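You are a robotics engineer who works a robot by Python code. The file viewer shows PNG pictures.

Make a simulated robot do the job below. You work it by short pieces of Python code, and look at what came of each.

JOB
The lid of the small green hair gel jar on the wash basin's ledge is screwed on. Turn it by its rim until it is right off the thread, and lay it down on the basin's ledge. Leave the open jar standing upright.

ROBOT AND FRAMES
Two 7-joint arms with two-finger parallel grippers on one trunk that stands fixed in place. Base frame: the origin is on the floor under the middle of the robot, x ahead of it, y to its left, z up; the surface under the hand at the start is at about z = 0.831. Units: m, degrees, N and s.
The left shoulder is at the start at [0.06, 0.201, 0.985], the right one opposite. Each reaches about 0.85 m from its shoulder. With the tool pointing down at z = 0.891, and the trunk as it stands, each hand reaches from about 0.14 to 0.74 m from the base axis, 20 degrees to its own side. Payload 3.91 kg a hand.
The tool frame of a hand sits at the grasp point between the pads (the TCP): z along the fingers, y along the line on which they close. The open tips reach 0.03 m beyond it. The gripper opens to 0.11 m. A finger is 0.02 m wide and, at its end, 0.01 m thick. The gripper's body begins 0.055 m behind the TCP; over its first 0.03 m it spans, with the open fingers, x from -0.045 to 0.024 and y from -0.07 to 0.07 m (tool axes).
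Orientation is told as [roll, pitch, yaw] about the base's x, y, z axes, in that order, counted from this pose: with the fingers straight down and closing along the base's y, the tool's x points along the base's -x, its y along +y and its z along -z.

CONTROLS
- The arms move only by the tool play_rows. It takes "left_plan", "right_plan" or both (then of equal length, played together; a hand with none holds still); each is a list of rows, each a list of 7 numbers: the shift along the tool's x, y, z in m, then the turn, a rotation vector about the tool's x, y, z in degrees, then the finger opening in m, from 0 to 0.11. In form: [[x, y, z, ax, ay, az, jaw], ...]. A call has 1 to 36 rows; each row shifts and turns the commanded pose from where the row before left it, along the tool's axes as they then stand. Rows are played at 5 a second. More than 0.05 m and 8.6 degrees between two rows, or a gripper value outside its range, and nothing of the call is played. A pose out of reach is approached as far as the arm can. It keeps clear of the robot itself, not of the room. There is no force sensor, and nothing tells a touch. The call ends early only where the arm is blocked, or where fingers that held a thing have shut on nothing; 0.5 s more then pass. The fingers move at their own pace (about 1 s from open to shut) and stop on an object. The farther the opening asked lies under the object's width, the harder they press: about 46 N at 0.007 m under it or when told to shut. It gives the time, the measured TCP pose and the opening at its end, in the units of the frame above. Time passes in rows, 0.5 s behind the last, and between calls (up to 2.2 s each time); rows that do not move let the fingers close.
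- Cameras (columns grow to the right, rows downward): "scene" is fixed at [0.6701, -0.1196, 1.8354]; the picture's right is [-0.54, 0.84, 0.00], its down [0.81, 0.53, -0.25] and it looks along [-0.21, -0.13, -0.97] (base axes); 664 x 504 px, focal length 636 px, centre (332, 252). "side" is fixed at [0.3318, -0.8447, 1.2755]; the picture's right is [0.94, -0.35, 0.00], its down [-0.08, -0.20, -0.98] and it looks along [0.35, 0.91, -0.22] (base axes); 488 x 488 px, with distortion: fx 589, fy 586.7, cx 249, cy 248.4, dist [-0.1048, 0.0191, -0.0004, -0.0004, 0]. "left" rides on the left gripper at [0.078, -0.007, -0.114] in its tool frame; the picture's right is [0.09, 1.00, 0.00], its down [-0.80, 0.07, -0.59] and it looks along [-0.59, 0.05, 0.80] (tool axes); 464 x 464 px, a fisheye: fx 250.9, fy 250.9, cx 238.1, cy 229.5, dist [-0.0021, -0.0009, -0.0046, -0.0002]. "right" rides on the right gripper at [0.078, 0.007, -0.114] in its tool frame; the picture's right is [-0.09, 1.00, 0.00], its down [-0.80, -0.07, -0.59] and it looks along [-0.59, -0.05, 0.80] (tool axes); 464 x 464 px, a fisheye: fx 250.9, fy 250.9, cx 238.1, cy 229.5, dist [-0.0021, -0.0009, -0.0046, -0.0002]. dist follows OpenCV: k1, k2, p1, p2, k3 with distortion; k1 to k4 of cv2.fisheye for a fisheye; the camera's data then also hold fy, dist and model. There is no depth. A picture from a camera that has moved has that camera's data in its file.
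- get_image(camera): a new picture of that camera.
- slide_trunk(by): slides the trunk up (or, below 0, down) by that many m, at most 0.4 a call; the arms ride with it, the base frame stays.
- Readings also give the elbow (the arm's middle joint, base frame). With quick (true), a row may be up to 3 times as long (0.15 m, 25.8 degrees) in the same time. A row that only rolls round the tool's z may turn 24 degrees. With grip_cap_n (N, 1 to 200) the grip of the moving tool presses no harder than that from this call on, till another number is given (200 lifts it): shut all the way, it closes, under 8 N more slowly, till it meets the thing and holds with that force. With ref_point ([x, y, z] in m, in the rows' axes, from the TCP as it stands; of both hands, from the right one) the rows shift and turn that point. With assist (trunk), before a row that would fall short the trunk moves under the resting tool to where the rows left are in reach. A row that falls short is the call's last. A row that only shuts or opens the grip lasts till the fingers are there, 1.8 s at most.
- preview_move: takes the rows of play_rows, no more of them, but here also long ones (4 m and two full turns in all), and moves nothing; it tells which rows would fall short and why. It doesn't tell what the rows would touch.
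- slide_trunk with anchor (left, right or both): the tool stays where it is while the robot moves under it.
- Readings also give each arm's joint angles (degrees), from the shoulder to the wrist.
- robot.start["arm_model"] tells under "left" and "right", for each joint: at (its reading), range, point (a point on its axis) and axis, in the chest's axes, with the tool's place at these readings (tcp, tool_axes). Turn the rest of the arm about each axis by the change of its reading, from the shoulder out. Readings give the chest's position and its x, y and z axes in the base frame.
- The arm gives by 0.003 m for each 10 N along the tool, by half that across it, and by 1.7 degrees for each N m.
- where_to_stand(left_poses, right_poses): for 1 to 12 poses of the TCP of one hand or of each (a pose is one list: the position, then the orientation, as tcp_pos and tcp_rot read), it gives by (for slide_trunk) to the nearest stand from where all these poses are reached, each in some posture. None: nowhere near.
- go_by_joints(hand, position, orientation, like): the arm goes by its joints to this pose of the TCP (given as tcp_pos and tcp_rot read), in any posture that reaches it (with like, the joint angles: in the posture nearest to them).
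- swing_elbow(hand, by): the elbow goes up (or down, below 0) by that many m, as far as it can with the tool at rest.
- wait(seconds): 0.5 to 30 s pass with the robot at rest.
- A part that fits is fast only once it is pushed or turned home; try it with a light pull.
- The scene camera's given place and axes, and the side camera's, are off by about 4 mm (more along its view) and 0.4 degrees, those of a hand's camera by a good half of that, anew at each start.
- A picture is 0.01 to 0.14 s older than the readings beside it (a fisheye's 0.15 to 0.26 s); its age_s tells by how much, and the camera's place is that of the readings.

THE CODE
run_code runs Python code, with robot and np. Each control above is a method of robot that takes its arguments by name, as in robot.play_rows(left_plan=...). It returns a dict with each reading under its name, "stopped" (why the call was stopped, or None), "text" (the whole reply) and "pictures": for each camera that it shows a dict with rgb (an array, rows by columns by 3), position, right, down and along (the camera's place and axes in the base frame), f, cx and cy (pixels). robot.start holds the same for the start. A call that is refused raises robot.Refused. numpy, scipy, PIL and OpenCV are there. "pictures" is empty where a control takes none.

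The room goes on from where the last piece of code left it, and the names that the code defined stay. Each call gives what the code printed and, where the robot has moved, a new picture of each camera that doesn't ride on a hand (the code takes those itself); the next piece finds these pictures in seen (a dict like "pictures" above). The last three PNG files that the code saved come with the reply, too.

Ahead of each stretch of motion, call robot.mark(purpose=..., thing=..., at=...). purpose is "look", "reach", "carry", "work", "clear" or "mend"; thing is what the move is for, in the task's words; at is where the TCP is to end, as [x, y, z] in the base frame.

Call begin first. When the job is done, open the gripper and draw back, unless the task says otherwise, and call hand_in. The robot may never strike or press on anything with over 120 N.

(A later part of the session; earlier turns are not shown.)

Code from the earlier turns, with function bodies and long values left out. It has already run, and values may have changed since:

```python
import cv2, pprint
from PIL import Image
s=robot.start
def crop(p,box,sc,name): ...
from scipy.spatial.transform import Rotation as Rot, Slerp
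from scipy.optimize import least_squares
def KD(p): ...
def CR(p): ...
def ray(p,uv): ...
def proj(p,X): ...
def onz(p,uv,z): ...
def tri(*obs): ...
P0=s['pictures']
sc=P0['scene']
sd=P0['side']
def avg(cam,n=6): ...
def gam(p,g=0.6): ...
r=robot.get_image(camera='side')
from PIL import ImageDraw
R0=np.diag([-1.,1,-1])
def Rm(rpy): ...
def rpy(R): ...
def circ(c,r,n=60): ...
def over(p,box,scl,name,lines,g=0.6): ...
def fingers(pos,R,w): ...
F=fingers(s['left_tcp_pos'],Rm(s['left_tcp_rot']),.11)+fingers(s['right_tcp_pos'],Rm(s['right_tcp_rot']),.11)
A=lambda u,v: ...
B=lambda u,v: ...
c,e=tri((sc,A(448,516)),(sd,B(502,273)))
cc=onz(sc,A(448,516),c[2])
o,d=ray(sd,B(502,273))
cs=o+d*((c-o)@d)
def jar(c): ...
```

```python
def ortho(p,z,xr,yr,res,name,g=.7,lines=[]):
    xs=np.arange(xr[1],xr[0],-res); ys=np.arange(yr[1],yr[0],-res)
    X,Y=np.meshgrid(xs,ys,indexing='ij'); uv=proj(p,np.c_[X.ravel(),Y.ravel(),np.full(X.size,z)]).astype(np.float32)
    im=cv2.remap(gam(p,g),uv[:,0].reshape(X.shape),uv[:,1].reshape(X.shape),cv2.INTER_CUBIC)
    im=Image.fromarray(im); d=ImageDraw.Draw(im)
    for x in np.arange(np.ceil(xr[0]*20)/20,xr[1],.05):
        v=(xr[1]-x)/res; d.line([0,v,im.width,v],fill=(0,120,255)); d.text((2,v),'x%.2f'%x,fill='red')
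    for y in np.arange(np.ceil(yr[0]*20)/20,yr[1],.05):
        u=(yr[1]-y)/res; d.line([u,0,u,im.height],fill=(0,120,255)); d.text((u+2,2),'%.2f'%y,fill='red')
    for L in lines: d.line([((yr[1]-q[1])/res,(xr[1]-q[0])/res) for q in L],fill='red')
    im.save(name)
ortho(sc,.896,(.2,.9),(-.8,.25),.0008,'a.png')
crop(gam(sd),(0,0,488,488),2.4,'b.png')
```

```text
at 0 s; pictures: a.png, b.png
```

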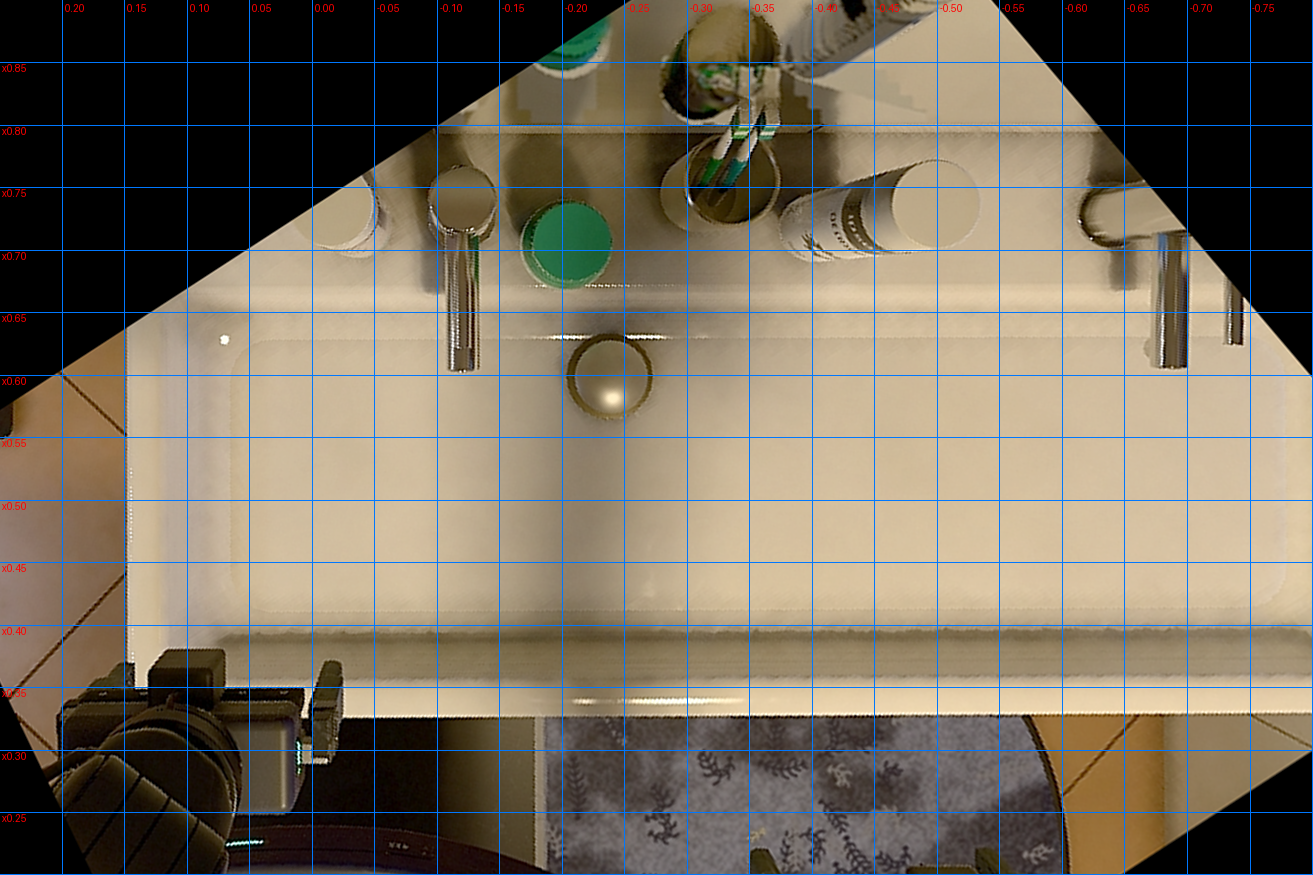

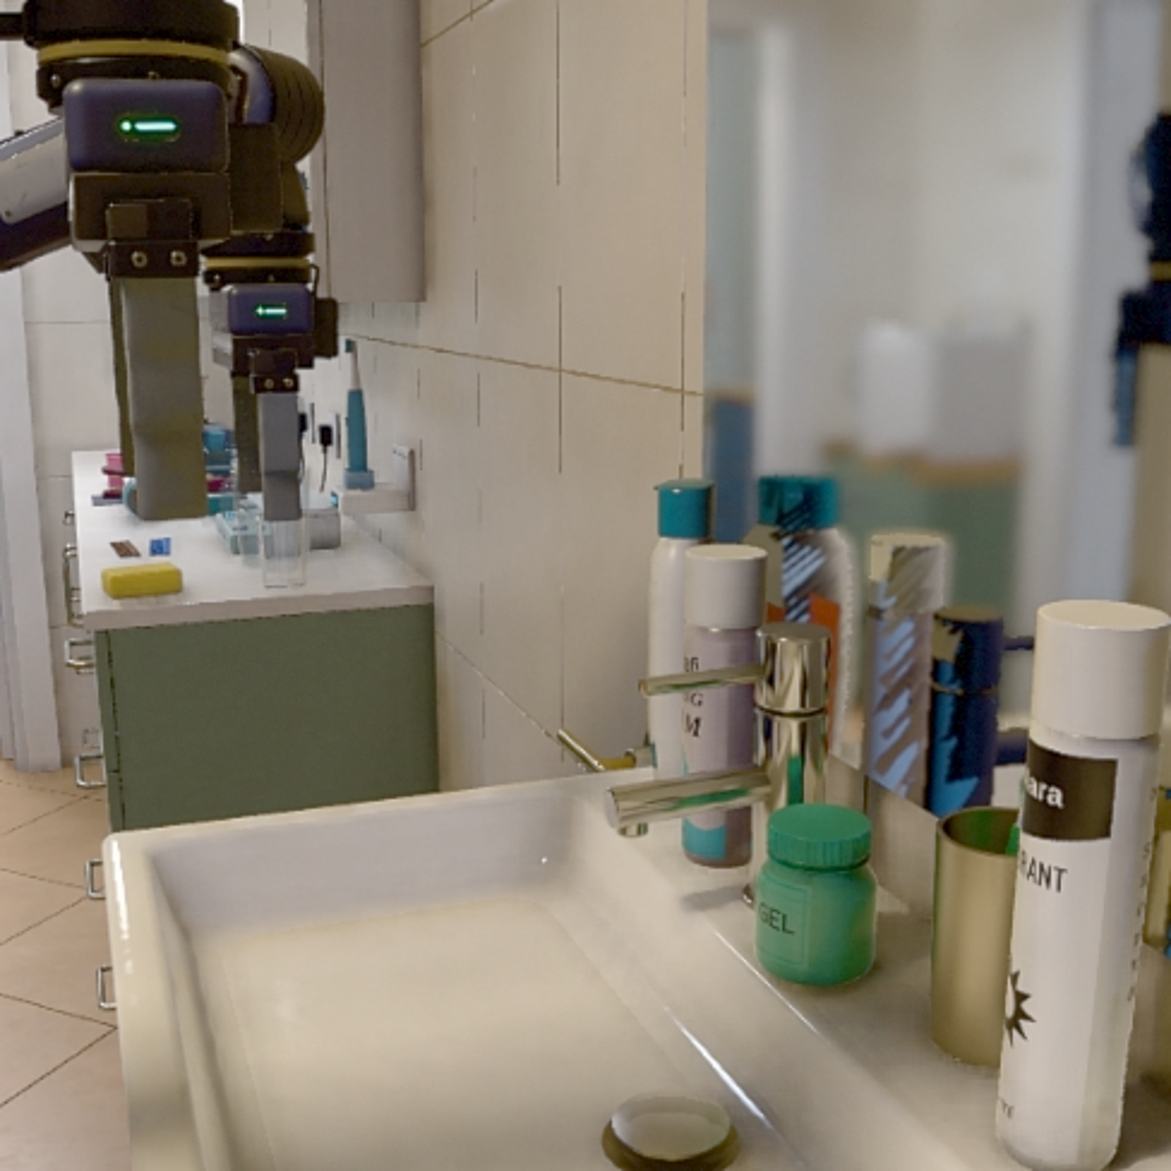

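```python
pl=P0['left']; Rl=Rm(s['left_tcp_rot']); tl=np.array(s['left_tcp_pos'])
def tool_on(p,uv,t,R,ax,val):
    o,d=ray(p,uv); o=(o-t)@R; d=d@R; return o+d*(val-o[ax])/d[ax]
for n,uv in dict(railR=(935,632),railR2=(982,728),railL=(215,585),railL2=(160,685),bodyR=(1035,880),bodyL=(92,850),flR=(862,1040),flL=(296,1030)).items():
    print(n,tool_on(pl,np.array(uv)/2.4-.5,tl,Rl,0,.024))
B=lambda u,v:(230+u/4-.5,180+v/4-.5)
def ony(p,uv,y):
    o,d=ray(p,uv); return o+d*(y-o[1])/d[1]
for n,uv in dict(aer_bot=(136,668),aerL=(112,665),aerR=(160,662),sp_top=(100,592),sp_bot=(105,660),sp_root_bot=(350,622),sp_root_top=(350,562),lev=(148,426)).items(): print(n,ony(sd,B(*uv),-.121))
crop(gam(sc,.45),(470,160,664,360),6,'a.png')
crop(gam(sc,.45),(230,0,410,110),6,'b.png')
def Rside(pitch,yaw): return Rm([0,-(90-pitch),yaw])
print(Rside(10,6))
J=np.array([.7055,-.2,.930])
for pitch,yaw in[(10,0),(12,6),(15,10)]:
    R=Rside(pitch,yaw); p=J-R[:,2]*.013
    print(robot.where_to_stand(left_poses=[[*p,*rpy(R)]])['text'])
for tilt,yaw in[(0,0),(20,-20),(25,-20),(30,-15)]:
    R=Rm([0,-tilt,yaw]); p=np.array([.712,-.52,.903])-R[:,2]*.024
    print(tilt,robot.where_to_stand(right_poses=[[*p,*rpy(R)]])['text'])
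```

```text
railR [ 0.024   0.0547 -0.0558]
railR2 [ 0.024   0.0538 -0.0751]
railL [ 0.024  -0.0538 -0.0557]
railL2 [ 0.024  -0.053  -0.0751]
bodyR [ 0.024   0.0514 -0.0987]
bodyL [ 0.024  -0.0513 -0.0986]
flR [ 0.024   0.0235 -0.1108]
flL [ 0.024  -0.0247 -0.1098]
aer_bot [ 0.6281 -0.121   0.9575]
aerL [ 0.619  -0.121   0.9599]
aerR [ 0.6373 -0.121   0.9584]
sp_top [ 0.6144 -0.121   0.988 ]
sp_bot [ 0.6163 -0.121   0.9622]
sp_root_bot [ 0.7128 -0.121   0.9632]
sp_root_top [ 0.712  -0.121   0.9866]
lev [ 0.632  -0.121   1.0467]
[[-0.1727 -0.1045  0.9794]
 [-0.0182  0.9945  0.1029]
 [-0.9848  0.     -0.1736]]
by: 0.0
by: 0.0
by: None
0 by: None
20 by: None
25 by: None
30 by: 0.1
at 0 s; pictures: scene, side, a.png, b.png
```

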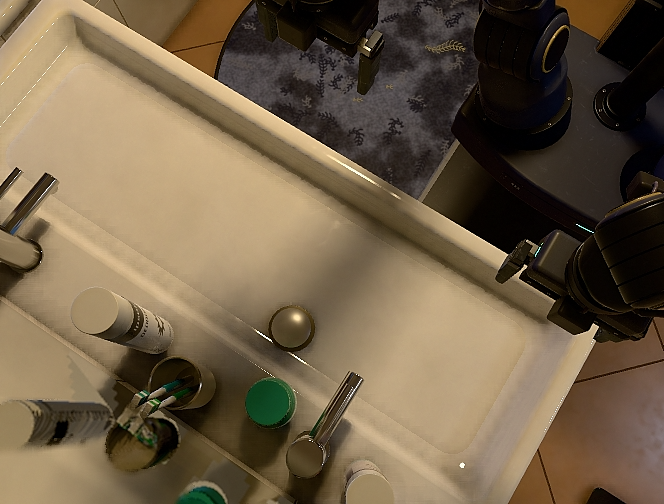

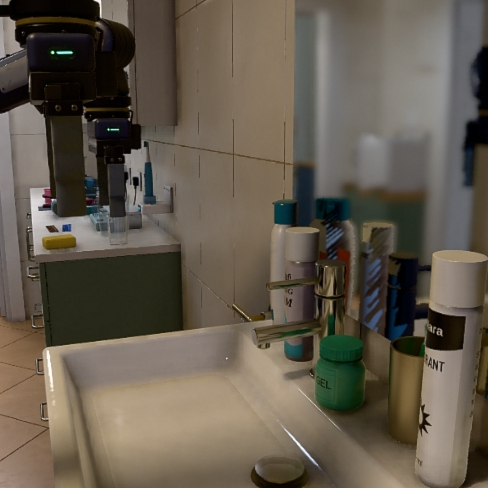

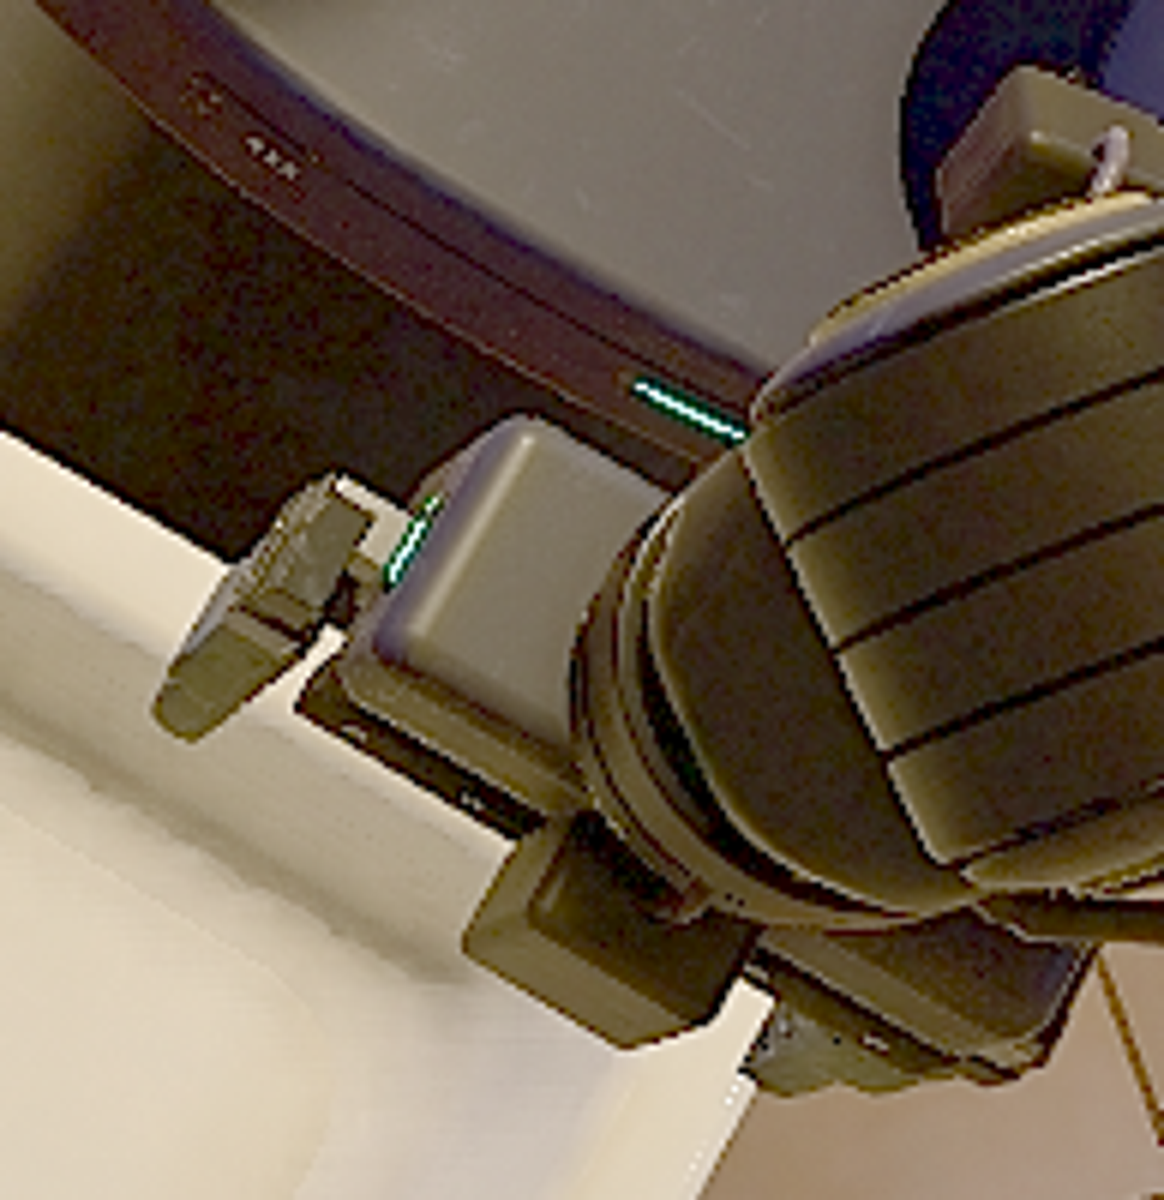

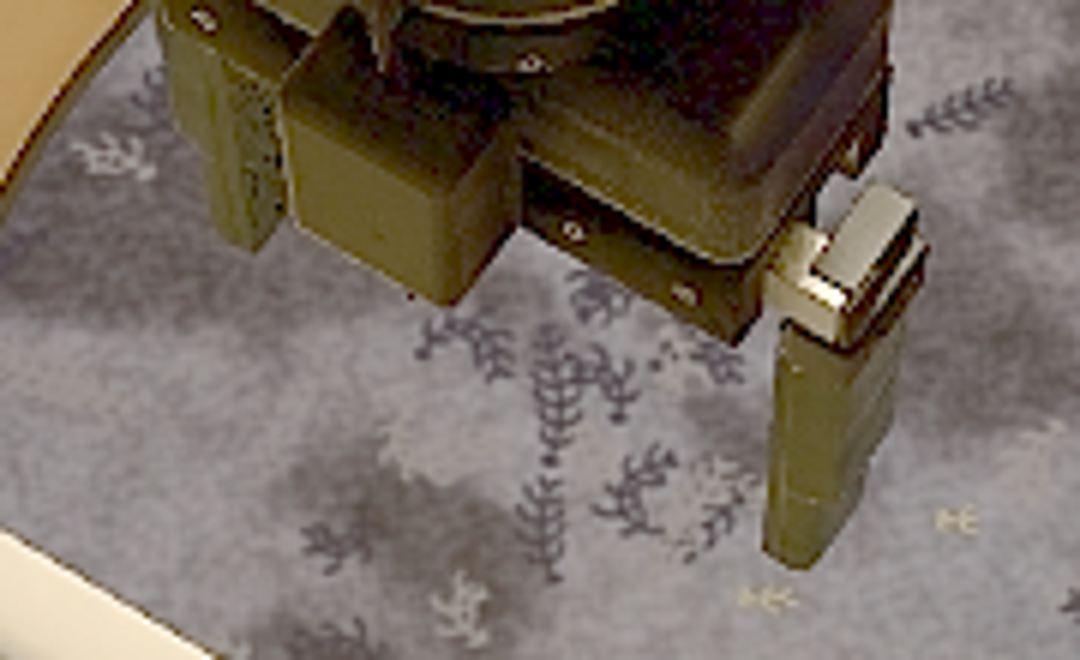

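```python
AM=s['arm_model']
def fk(hand,q,st):
    m=AM[hand]; Rc=np.array(st['chest axes']).T; pc=np.array(st['chest position'])
    R=np.eye(3); t=np.zeros(3); pts=[]
    for a,p,q0,qi in zip(m['axis'],m['point'],m['at'],q):
        p=np.array(p); pts.append(R@p+t)
        Ri=Rot.from_rotvec(np.array(a)/np.linalg.norm(a)*np.radians(qi-q0)).as_matrix()
        t=t+R@(p-Ri@p); R=R@Ri
    return Rc@(R@np.array(m['tcp'])+t)+pc, Rc@R@np.array(m['tool_axes']).T, np.array(pts)@Rc.T+pc
print(fk('left',s['left_joint angles'],s)); print(fk('right',s['right_joint angles'],s))
def ik(hand,p,R,q0,st,w=1e-4):
    lo,hi=np.array(AM[hand]['range']).T; q0=np.clip(q0,lo+.1,hi-.1)
    def f(q):
        a,b,_=fk(hand,q,st); return np.r_[(a-p)*5,Rot.from_matrix(b@R.T).as_rotvec(),w*(q-q0)]
    r=least_squares(f,q0,bounds=(lo,hi)); return r.x,np.linalg.norm(r.fun[:6])
Rz=lambda a:Rot.from_euler('z',a,degrees=True).as_matrix()
def rows_from(p0,R0_,poses):
    out=[];p=np.array(p0,float);R=R0_
    for q,Q,j in poses:
        out.append([*map(float,R.T@(q-p)),*map(float,Rot.from_matrix(R.T@Q).as_rotvec(degrees=True)),float(j)]);p=q;R=Q
    return out
def chk(rows):
    a=np.array(rows);return len(a),np.linalg.norm(a[:,:3],axis=1).max().round(4),np.linalg.norm(a[:,3:6],axis=1).max().round(2)
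def prof(n,a=.2):
    t=(np.arange(n)+.5)/n; v=np.minimum(1,np.minimum(t,1-t)/a); return np.cumsum(v)/v.sum()
def bez(P,u):
    P=[np.array(x,float) for x in P]
    while len(P)>1: P=[a*(1-u)+b*u for a,b in zip(P[:-1],P[1:])]
    return P[0]
PITCH,YAW=10,3
Rg=Rside(PITCH,YAW); pre=J-Rg[:,2]*.11
for roll in(0,180,-180):
    poses=[(bez([tl,[.47,-.12,1.12],J-Rg[:,2]*.2,pre],u),Rside(90+(PITCH-90)*u,YAW*u)@Rz(roll*u),.11-.02*u) for u in prof(30)]
    rows=rows_from(tl,Rl,poses); print(roll,chk(rows)); print(robot.preview_move(left_plan=rows)['text'])
    q=np.array(s['left_joint angles'])
    for i,(p,R,j) in enumerate(poses):
        q,e=ik('left',p,R,q,s)
        if i%5==4: print(q.round(0),round(e,3),fk('left',q,s)[2][3])
```

```text
(array([ 0.4405, -0.0047,  1.1706]), array([[-1.    , -0.002 ,  0.0067],
       [-0.0019,  0.9999,  0.0184],
       [-0.0067,  0.0185, -0.9999]]), array([[ 0.0603,  0.148 ,  0.8345],
       [ 0.0603,  0.2032,  0.9856],
       [ 0.1032,  0.1954,  1.0772],
       [ 0.2031,  0.1772,  1.2909],
       [ 0.2786,  0.1178,  1.318 ],
       [ 0.4392, -0.0085,  1.3755],
       [ 0.4396, -0.0071,  1.3056]]))
(array([ 0.3575, -0.3615,  1.2238]), array([[-0.9999, -0.0003,  0.01  ],
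       [-0.0001,  0.9999,  0.0174],
       [-0.01  ,  0.0174, -0.9998]]), array([[ 0.0603, -0.1445,  0.8344],
       [ 0.0602, -0.1996,  0.9856],
       [ 0.0644, -0.2348,  1.0807],
       [ 0.0744, -0.3168,  1.3024],
       [ 0.1643, -0.3322,  1.3428],
       [ 0.3554, -0.3651,  1.4288],
       [ 0.3561, -0.3639,  1.3588]]))
0 (30, np.float64(0.0184), np.float64(3.34))
every row is in reach
[-44.  33.  -2.  59. -19.  96.  40.] 0.0 [0.1935 0.1813 1.2955]
[-52.  37.  -4.  68. -29.  75.  53.] 0.0 [0.1863 0.1459 1.294 ]
[-60.  45. -11.  75. -43.  56.  70.] 0.0 [0.1814 0.0894 1.2799]
[-68.  59. -23.  76. -60.  43.  94.] 0.0 [0.1699 0.0124 1.2422]
[-72.  75. -37.  72. -74.  37. 119.] 0.0 [ 0.1611 -0.0581  1.175 ]
[-72.  81. -42.  69. -79.  38. 128.] 0.0 [ 0.1646 -0.0777  1.1421]
180 (30, np.float64(0.0184), np.float64(8.17))
every row is in reach
[-42.  33.   1.  59. -20.  97.  25.] 0.0 [0.1969 0.1847 1.2942]
[-46.  37.   5.  68. -35.  77.   3.] 0.0 [0.2008 0.1575 1.2896]
[-51.  45.   4.  75. -55.  62. -14.] 0.0 [0.2118 0.1115 1.2735]
[-55.  56.  -2.  76. -77.  54. -28.] 0.0 [0.2198 0.0498 1.2411]
[-59.  69. -12.  72. -95.  53. -44.] 0.0 [ 0.225  -0.0081  1.1918]
[ -59.   74.  -17.   69. -101.   53.  -52.] 0.0 [ 0.2284 -0.0268  1.1675]
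-180 (30, np.float64(0.0184), np.float64(8.32))
left hand would fall short: row 22, 23, 24, 25, 26, 27, 28 (row 22: the arm would meet the other arm; short by 0.013 m and 8.0 degrees; another posture of the arm reaches the last pose; with assist the robot looks for a place from which the rows are in reach)
[-45.  33.  -5.  59. -17.  96.  55.] 0.0 [0.1902 0.1777 1.2966]
[-57.  38. -14.  68. -23.  74. 102.] 0.0 [0.1713 0.1323 1.2969]
[-70.  48. -29.  75. -28.  52. 152.] 0.0 [0.1471 0.0591 1.2788]
[-88.  80. -72.  76.  20.  31. 172.] 0.0 [ 0.0702 -0.0897  1.1541]
[ -87.  115. -104.   80.   90.   30.  172.] 0.141 [ 0.0781 -0.133   0.9552]
[-77.  87. -54.  69. 115. -30. 123.] 0.0 [ 0.1389 -0.0982  1.1169]
at 0 s; pictures: scene, side
```

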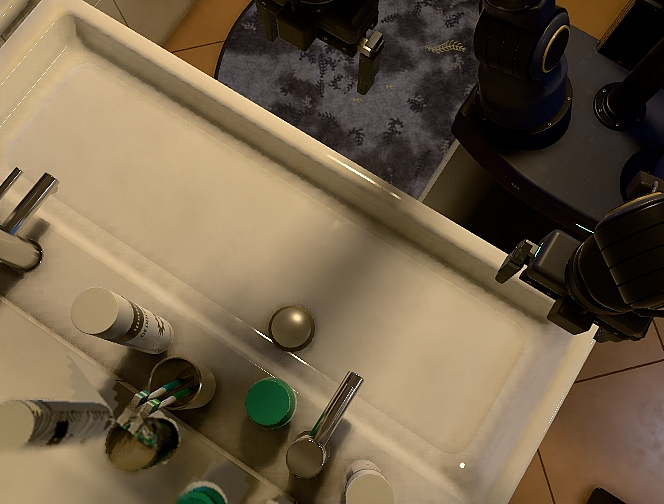

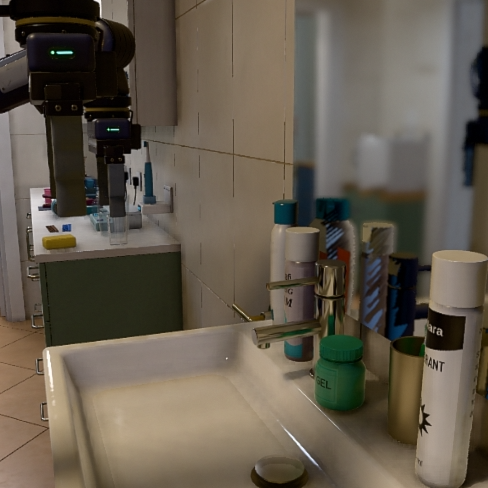

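```python
over(sc,(470,160,664,360),6,'a.png',F,.45)
over(sc,(230,0,410,110),6,'b.png',F,.45)
r=robot.get_image(camera='scene'); print({k:v for k,v in r.items() if k!='pictures'})
```

```text
{'stopped': None, 'text': 'taken', 'taken': ''}
at 0 s; pictures: a.png, b.png
```

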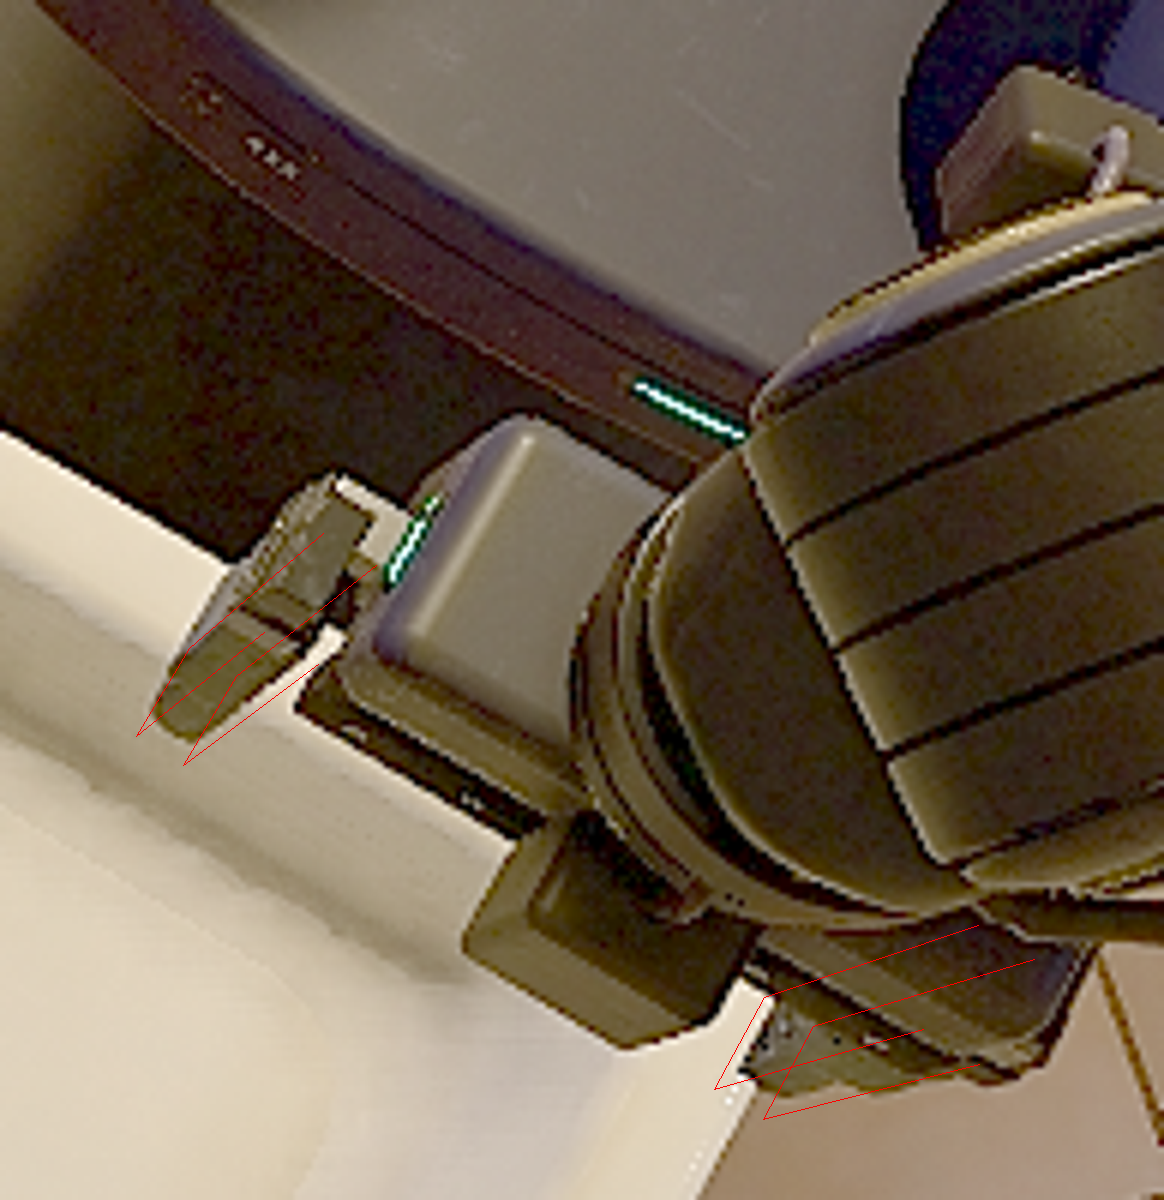

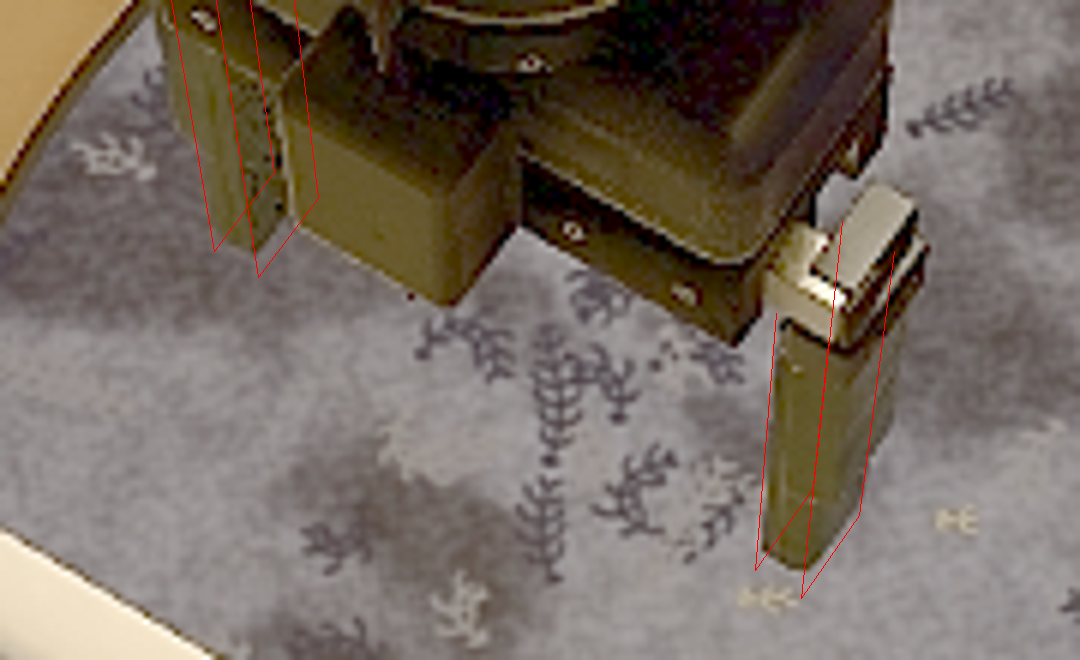

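```python
def RL(yaw,pitch=PITCH): return Rside(pitch,yaw)@Rz(180)
tr=np.array(s['right_tcp_pos']); Rr=Rm(s['right_tcp_rot'])
JW=np.array([.53,-.20,.945]); OFF=.012
L=[(bez([tl,[.47,-.12,1.12],J-Rg[:,2]*.2,pre],u),Rside(90+(PITCH-90)*u,YAW*u)@Rz(180*u),.09) for u in(.25,.5,.75,1)]
L+=[(J-Rg[:,2]*OFF,RL(3),.09),(J-Rg[:,2]*OFF+[-.1,0,.01],RL(3),.068)]
Rp=[(tr,Rr,.11)]*len(L)
LW=(JW-RL(-12)[:,2]*OFF,RL(-12),.068)
top=JW+[0,0,.05+.018]
for p,y in[((tr+top)/2+[0,0,.05],-80),(top+[0,0,.04],-160),(top,-160)]+[(top,y) for y in range(-120,161,40)]:
    Rp.append((p,Rm([0,0,y]),.075)); L.append(LW)
print(robot.preview_move(left_plan=rows_from(tl,Rl,L),right_plan=rows_from(tr,Rr,Rp))['text'])
for tilt,yaw,y in[(30,-15,-.51),(30,-25,-.51),(35,-15,-.515),(35,-25,-.515),(38,-20,-.515)]:
    R=Rm([0,-tilt,yaw]); p=np.array([.712,y,.903])-R[:,2]*.026
    print(tilt,robot.where_to_stand(right_poses=[[*p,*rpy(R)]])['text'],robot.preview_move(right_plan=rows_from(tr,Rr,[(p,R,.06)]))['text'])
```

```text
every row is in reach
30 by: 0.1 every row is in reach
30 by: 0.1 every row is in reach
35 by: 0.1 every row is in reach
35 by: 0.1 every row is in reach
38 by: 0.1 every row is in reach
at 0 s; pictures: scene, side
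```

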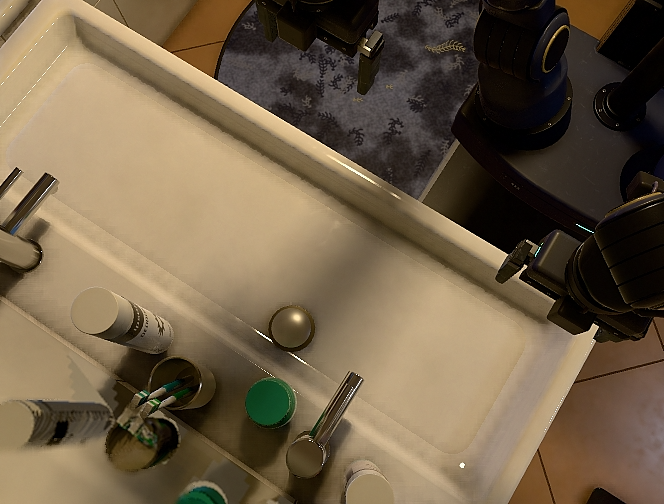

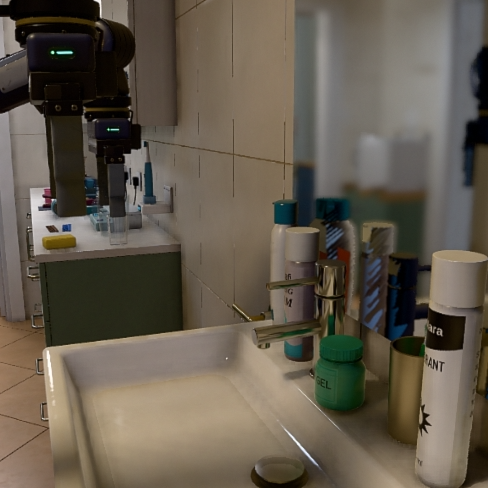

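```python
CMD={'left':(tl,Rl,.11),'right':(tr,Rr,.11)}; ST=s
def meas(h): return np.array(ST[h+'_tcp_pos']),Rm(ST[h+'_tcp_rot']),ST[h+'_gripper_width']
def play(left=None,right=None,preview=False,**kw):
    global ST
    a={}
    for h,P in(('left',left),('right',right)):
        if P is not None: a[h+'_plan']=rows_from(CMD[h][0],CMD[h][1],P); print(h,chk(a[h+'_plan']))
    t=robot.preview_move(**a)['text']
    if preview or 'every row is in reach' not in t: print('PREVIEW',t); return None
    ST=robot.play_rows(**a,**kw); print(ST['text'])
    for h,P in(('left',left),('right',right)):
        if P is not None:
            CMD[h]=P[-1]; p,R,w=meas(h); print(h,'err',p-P[-1][0],Rot.from_matrix(R@P[-1][1].T).as_rotvec(degrees=True))
    return ST
def pic(c): return robot.get_image(camera=c)['pictures'][c]
poses=[(bez([tl,[.47,-.12,1.12],J-Rg[:,2]*.2,pre],u),Rside(90+(PITCH-90)*u,YAW*u)@Rz(180*u),.11-.02*u) for u in prof(30)]
robot.mark(purpose='reach',thing='hair gel jar',at=list(map(float,J-Rg[:,2]*OFF)))
play(left=poses)
P1={c:pic(c) for c in('left','scene','side')}
crop(gam(P1['left'],.7),(0,0,464,464),2.4,'a.png')
```

```text
left (30, np.float64(0.0184), np.float64(8.17))
t: 7.3
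left_tcp_pos: [0.5974, -0.2068, 0.9505]
left_tcp_rot: [-0.4, 80.0, -177.5]
left_gripper_width: 0.0898
left_joint angles: [-59.7, 76.8, -16.5, 64.6, -98.6, 54.2, -55.8]
left_elbow: [0.2257, -0.0435, 1.1574]
right_tcp_pos: [0.3594, -0.3379, 1.2327]
right_tcp_rot: [-0.4, -0.2, -0.1]
right_gripper_width: 0.1101
right_joint angles: [5.5, 2.1, 5.3, 62.1, -21.3, 113.6, -9.2]
right_elbow: [0.0723, -0.3172, 1.3005]
left joints allow a turn about the tool's z of: [120.0, -230.0]
trunk travel left (down, up): [-0.429, 0.161]
chest position: [0.0037, 0.0201, 0.9885]
chest axes: [[1.0, 0.0001, -0.0035], [-0.0002, 0.9998, -0.02], [0.0035, 0.02, 0.9998]]
left err [ 0.0001 -0.0011  0.0014] [ 0.0694  0.0033 -0.1061]
at 7 s; pictures: scene, side, a.png
```

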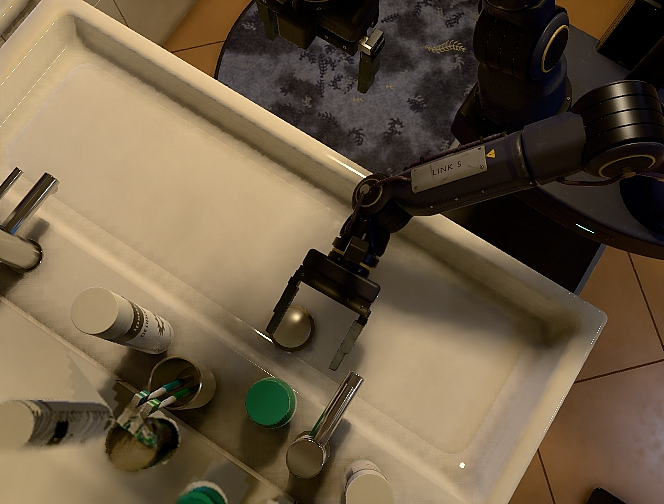

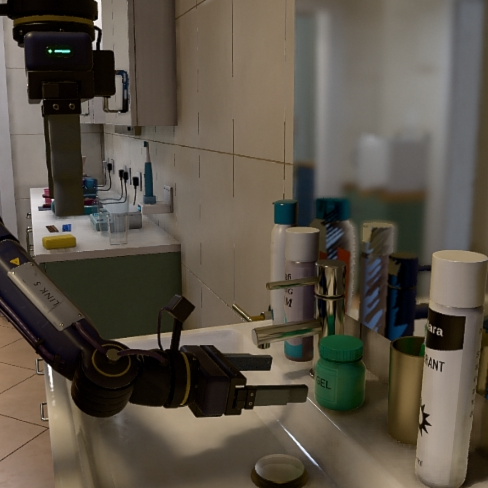

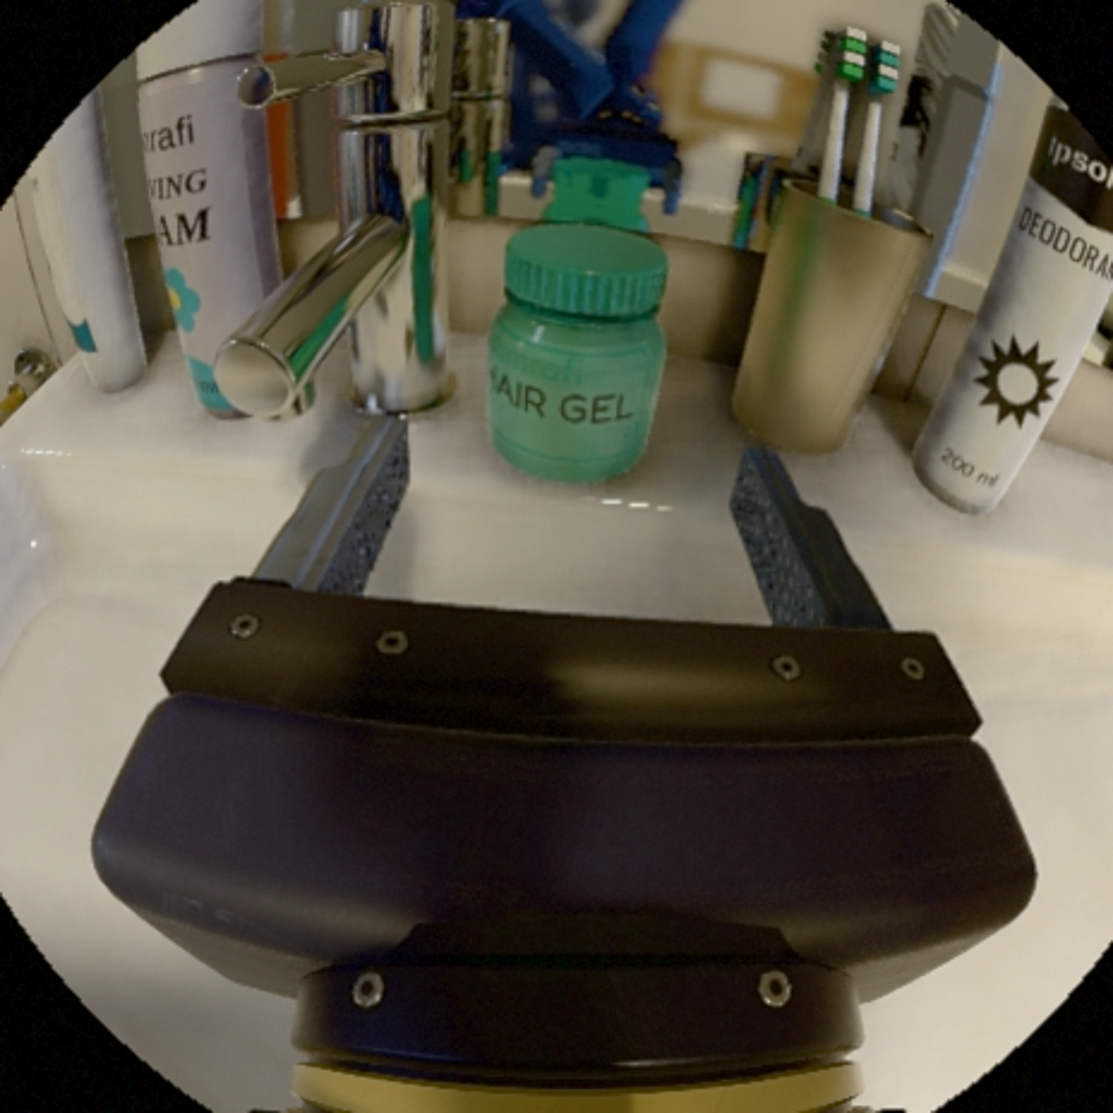

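```python
p,R,w=meas('left'); F=fingers(p,R,w)
def jar(c): 
    c=np.array(c); return [circ(c,.0285),circ(c-[0,0,.015],.0285),circ(c-[0,0,.034],.034),circ(c-[0,0,.076],.034),circ(c-[0,0,.084],.03)]
c0=np.array([.7055,-.2,.981])
over(P1['left'],(140,70,340,260),6,'a.png',F+jar(c0),.7)
over(P1['side'],(190,310,390,430),6,'b.png',F+jar(c0),.6)
over(P1['scene'],(230,260,400,440),6,'c.png',F+jar(c0),.6)
```

```text
at 7 s; pictures: a.png, b.png, c.png
```

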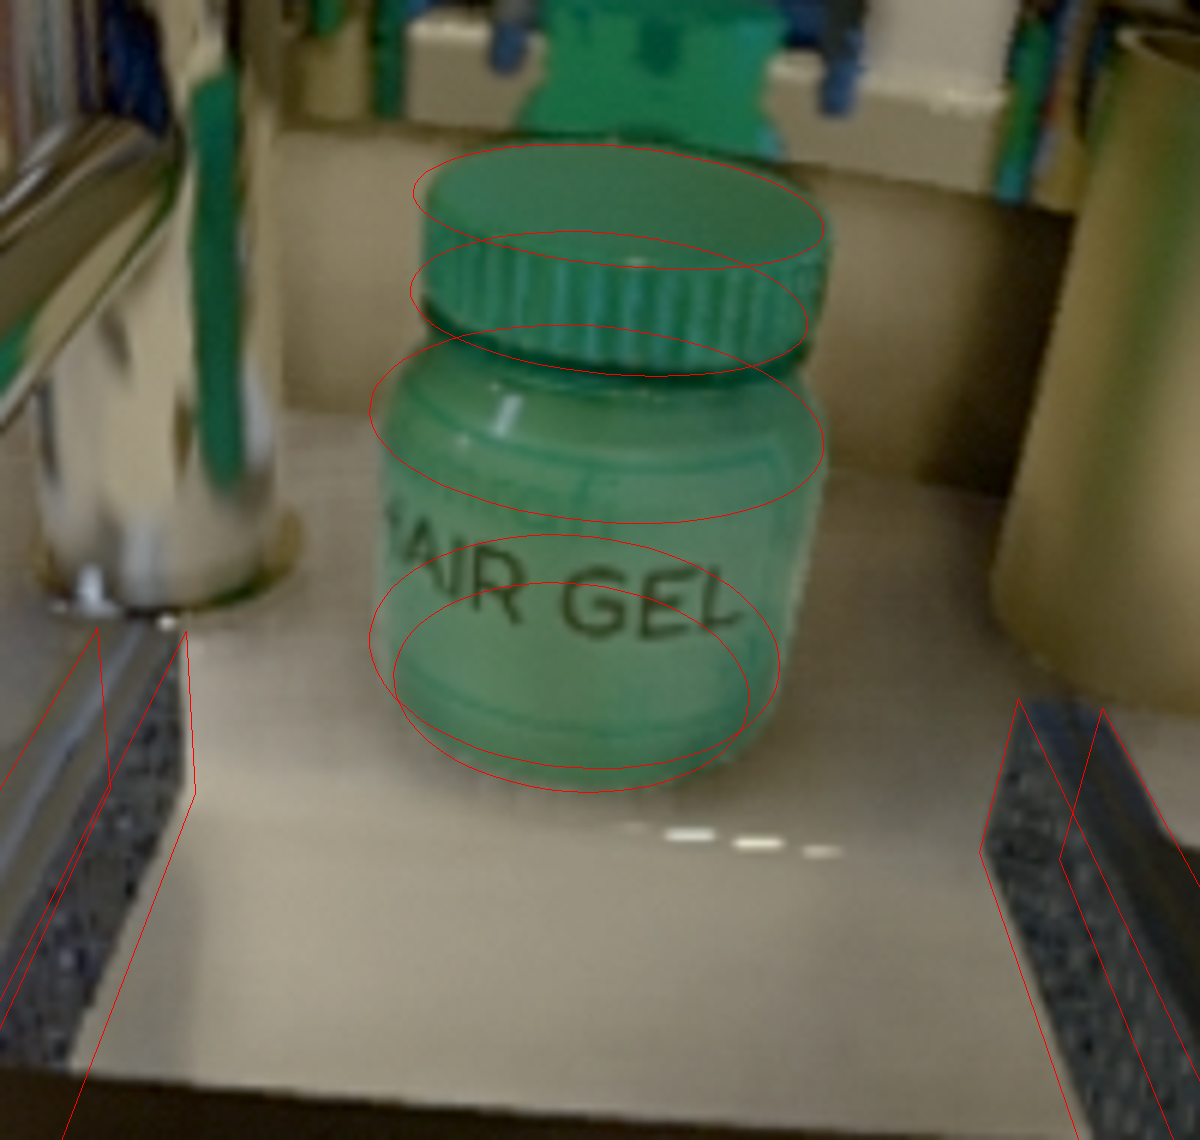

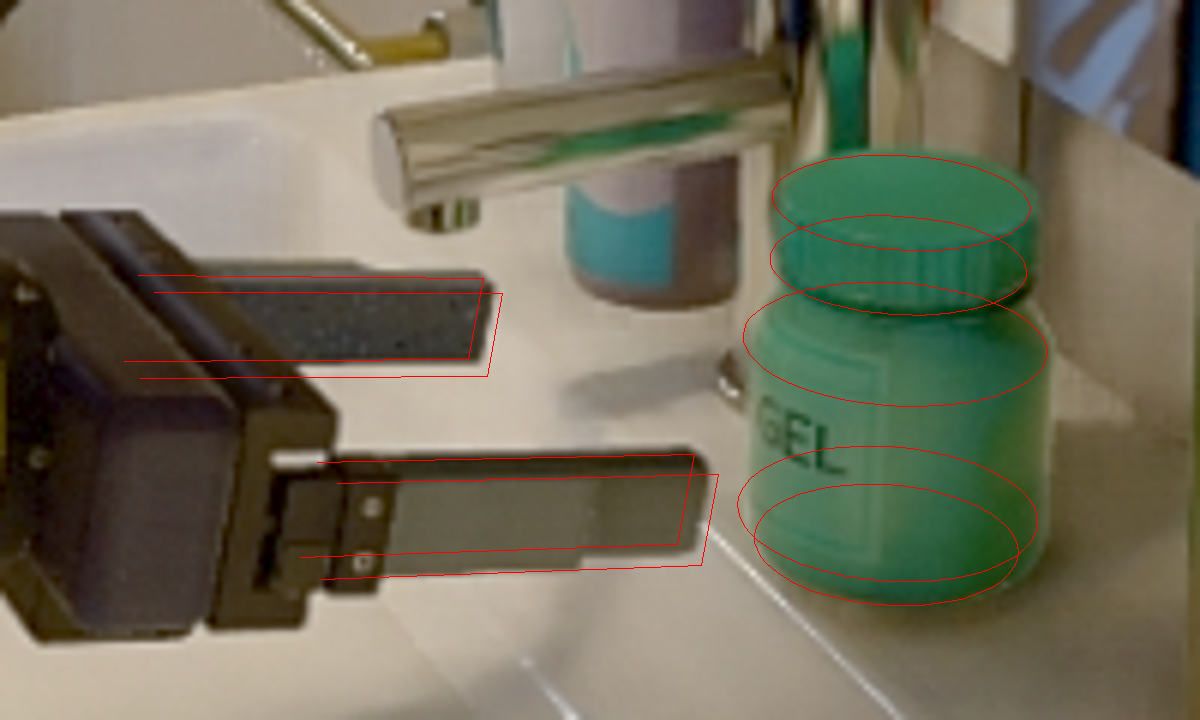

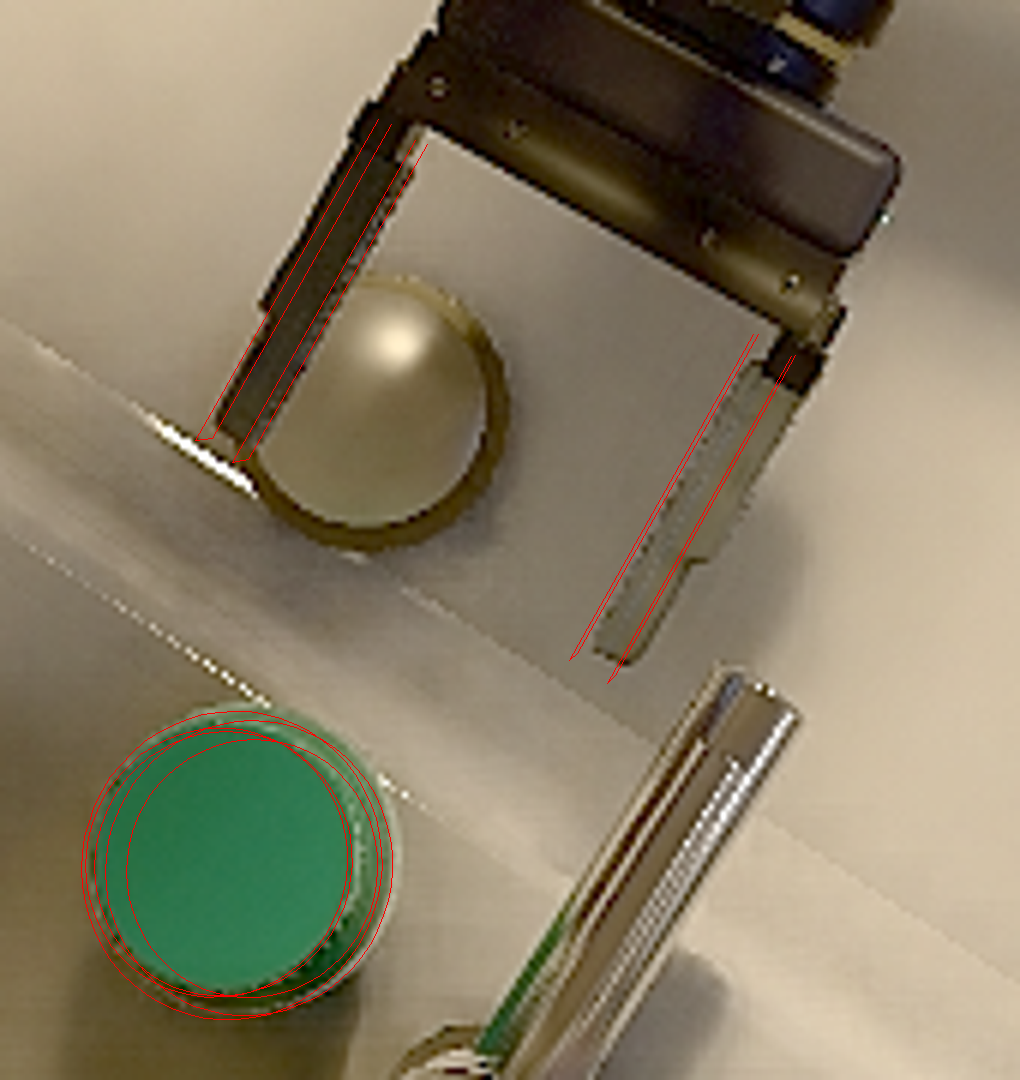

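```python
J=np.array([.708,-.2008,.927]); RG=RL(3); pg=J-RG[:,2]*OFF
p0=CMD['left'][0]
robot.mark(purpose='reach',thing='hair gel jar',at=list(map(float,pg)))
play(left=[(p0+(pg-p0)*u,RG,.09) for u in prof(9,.3)]+[(pg,RG,.09),(pg,RG,.055)])
P2={c:pic(c) for c in('left','scene','side')}; G=meas('left')
F=fingers(*G); c0=np.array([.708,-.2012,.980])
over(P2['left'],(40,0,440,300),3,'a.png',F+jar(c0),.7)
over(P2['side'],(190,290,390,430),6,'b.png',F+jar(c0),.6)
over(P2['scene'],(230,300,400,460),6,'c.png',F+jar(c0),.6)
```

```text
left (11, np.float64(0.0159), np.float64(0.0))
t: 10.3
left_tcp_pos: [0.6959, -0.2015, 0.93]
left_tcp_rot: [0.1, 79.7, -176.9]
left_gripper_width: 0.0662
left_joint angles: [-48.2, 88.0, -16.2, 39.6, -95.5, 47.1, -69.0]
left_elbow: [0.2828, -0.0316, 1.0801]
right_tcp_pos: [0.3594, -0.3379, 1.2327]
right_tcp_rot: [-0.4, -0.2, -0.1]
right_gripper_width: 0.1101
right_joint angles: [5.5, 2.1, 5.3, 62.1, -21.3, 113.6, -9.2]
right_elbow: [0.0728, -0.3181, 1.3018]
left joints allow a turn about the tool's z of: [100.0, -240.0]
trunk travel left (down, up): [-0.429, 0.161]
chest position: [0.004, 0.0201, 0.9885]
chest axes: [[1.0, 0.0001, -0.0038], [-0.0002, 0.9998, -0.0201], [0.0038, 0.0201, 0.9998]]
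left err [-0.0003 -0.0001  0.0009] [-0.0336  0.2986  0.0016]
at 10 s; pictures: scene, side, a.png, b.png, c.png
```

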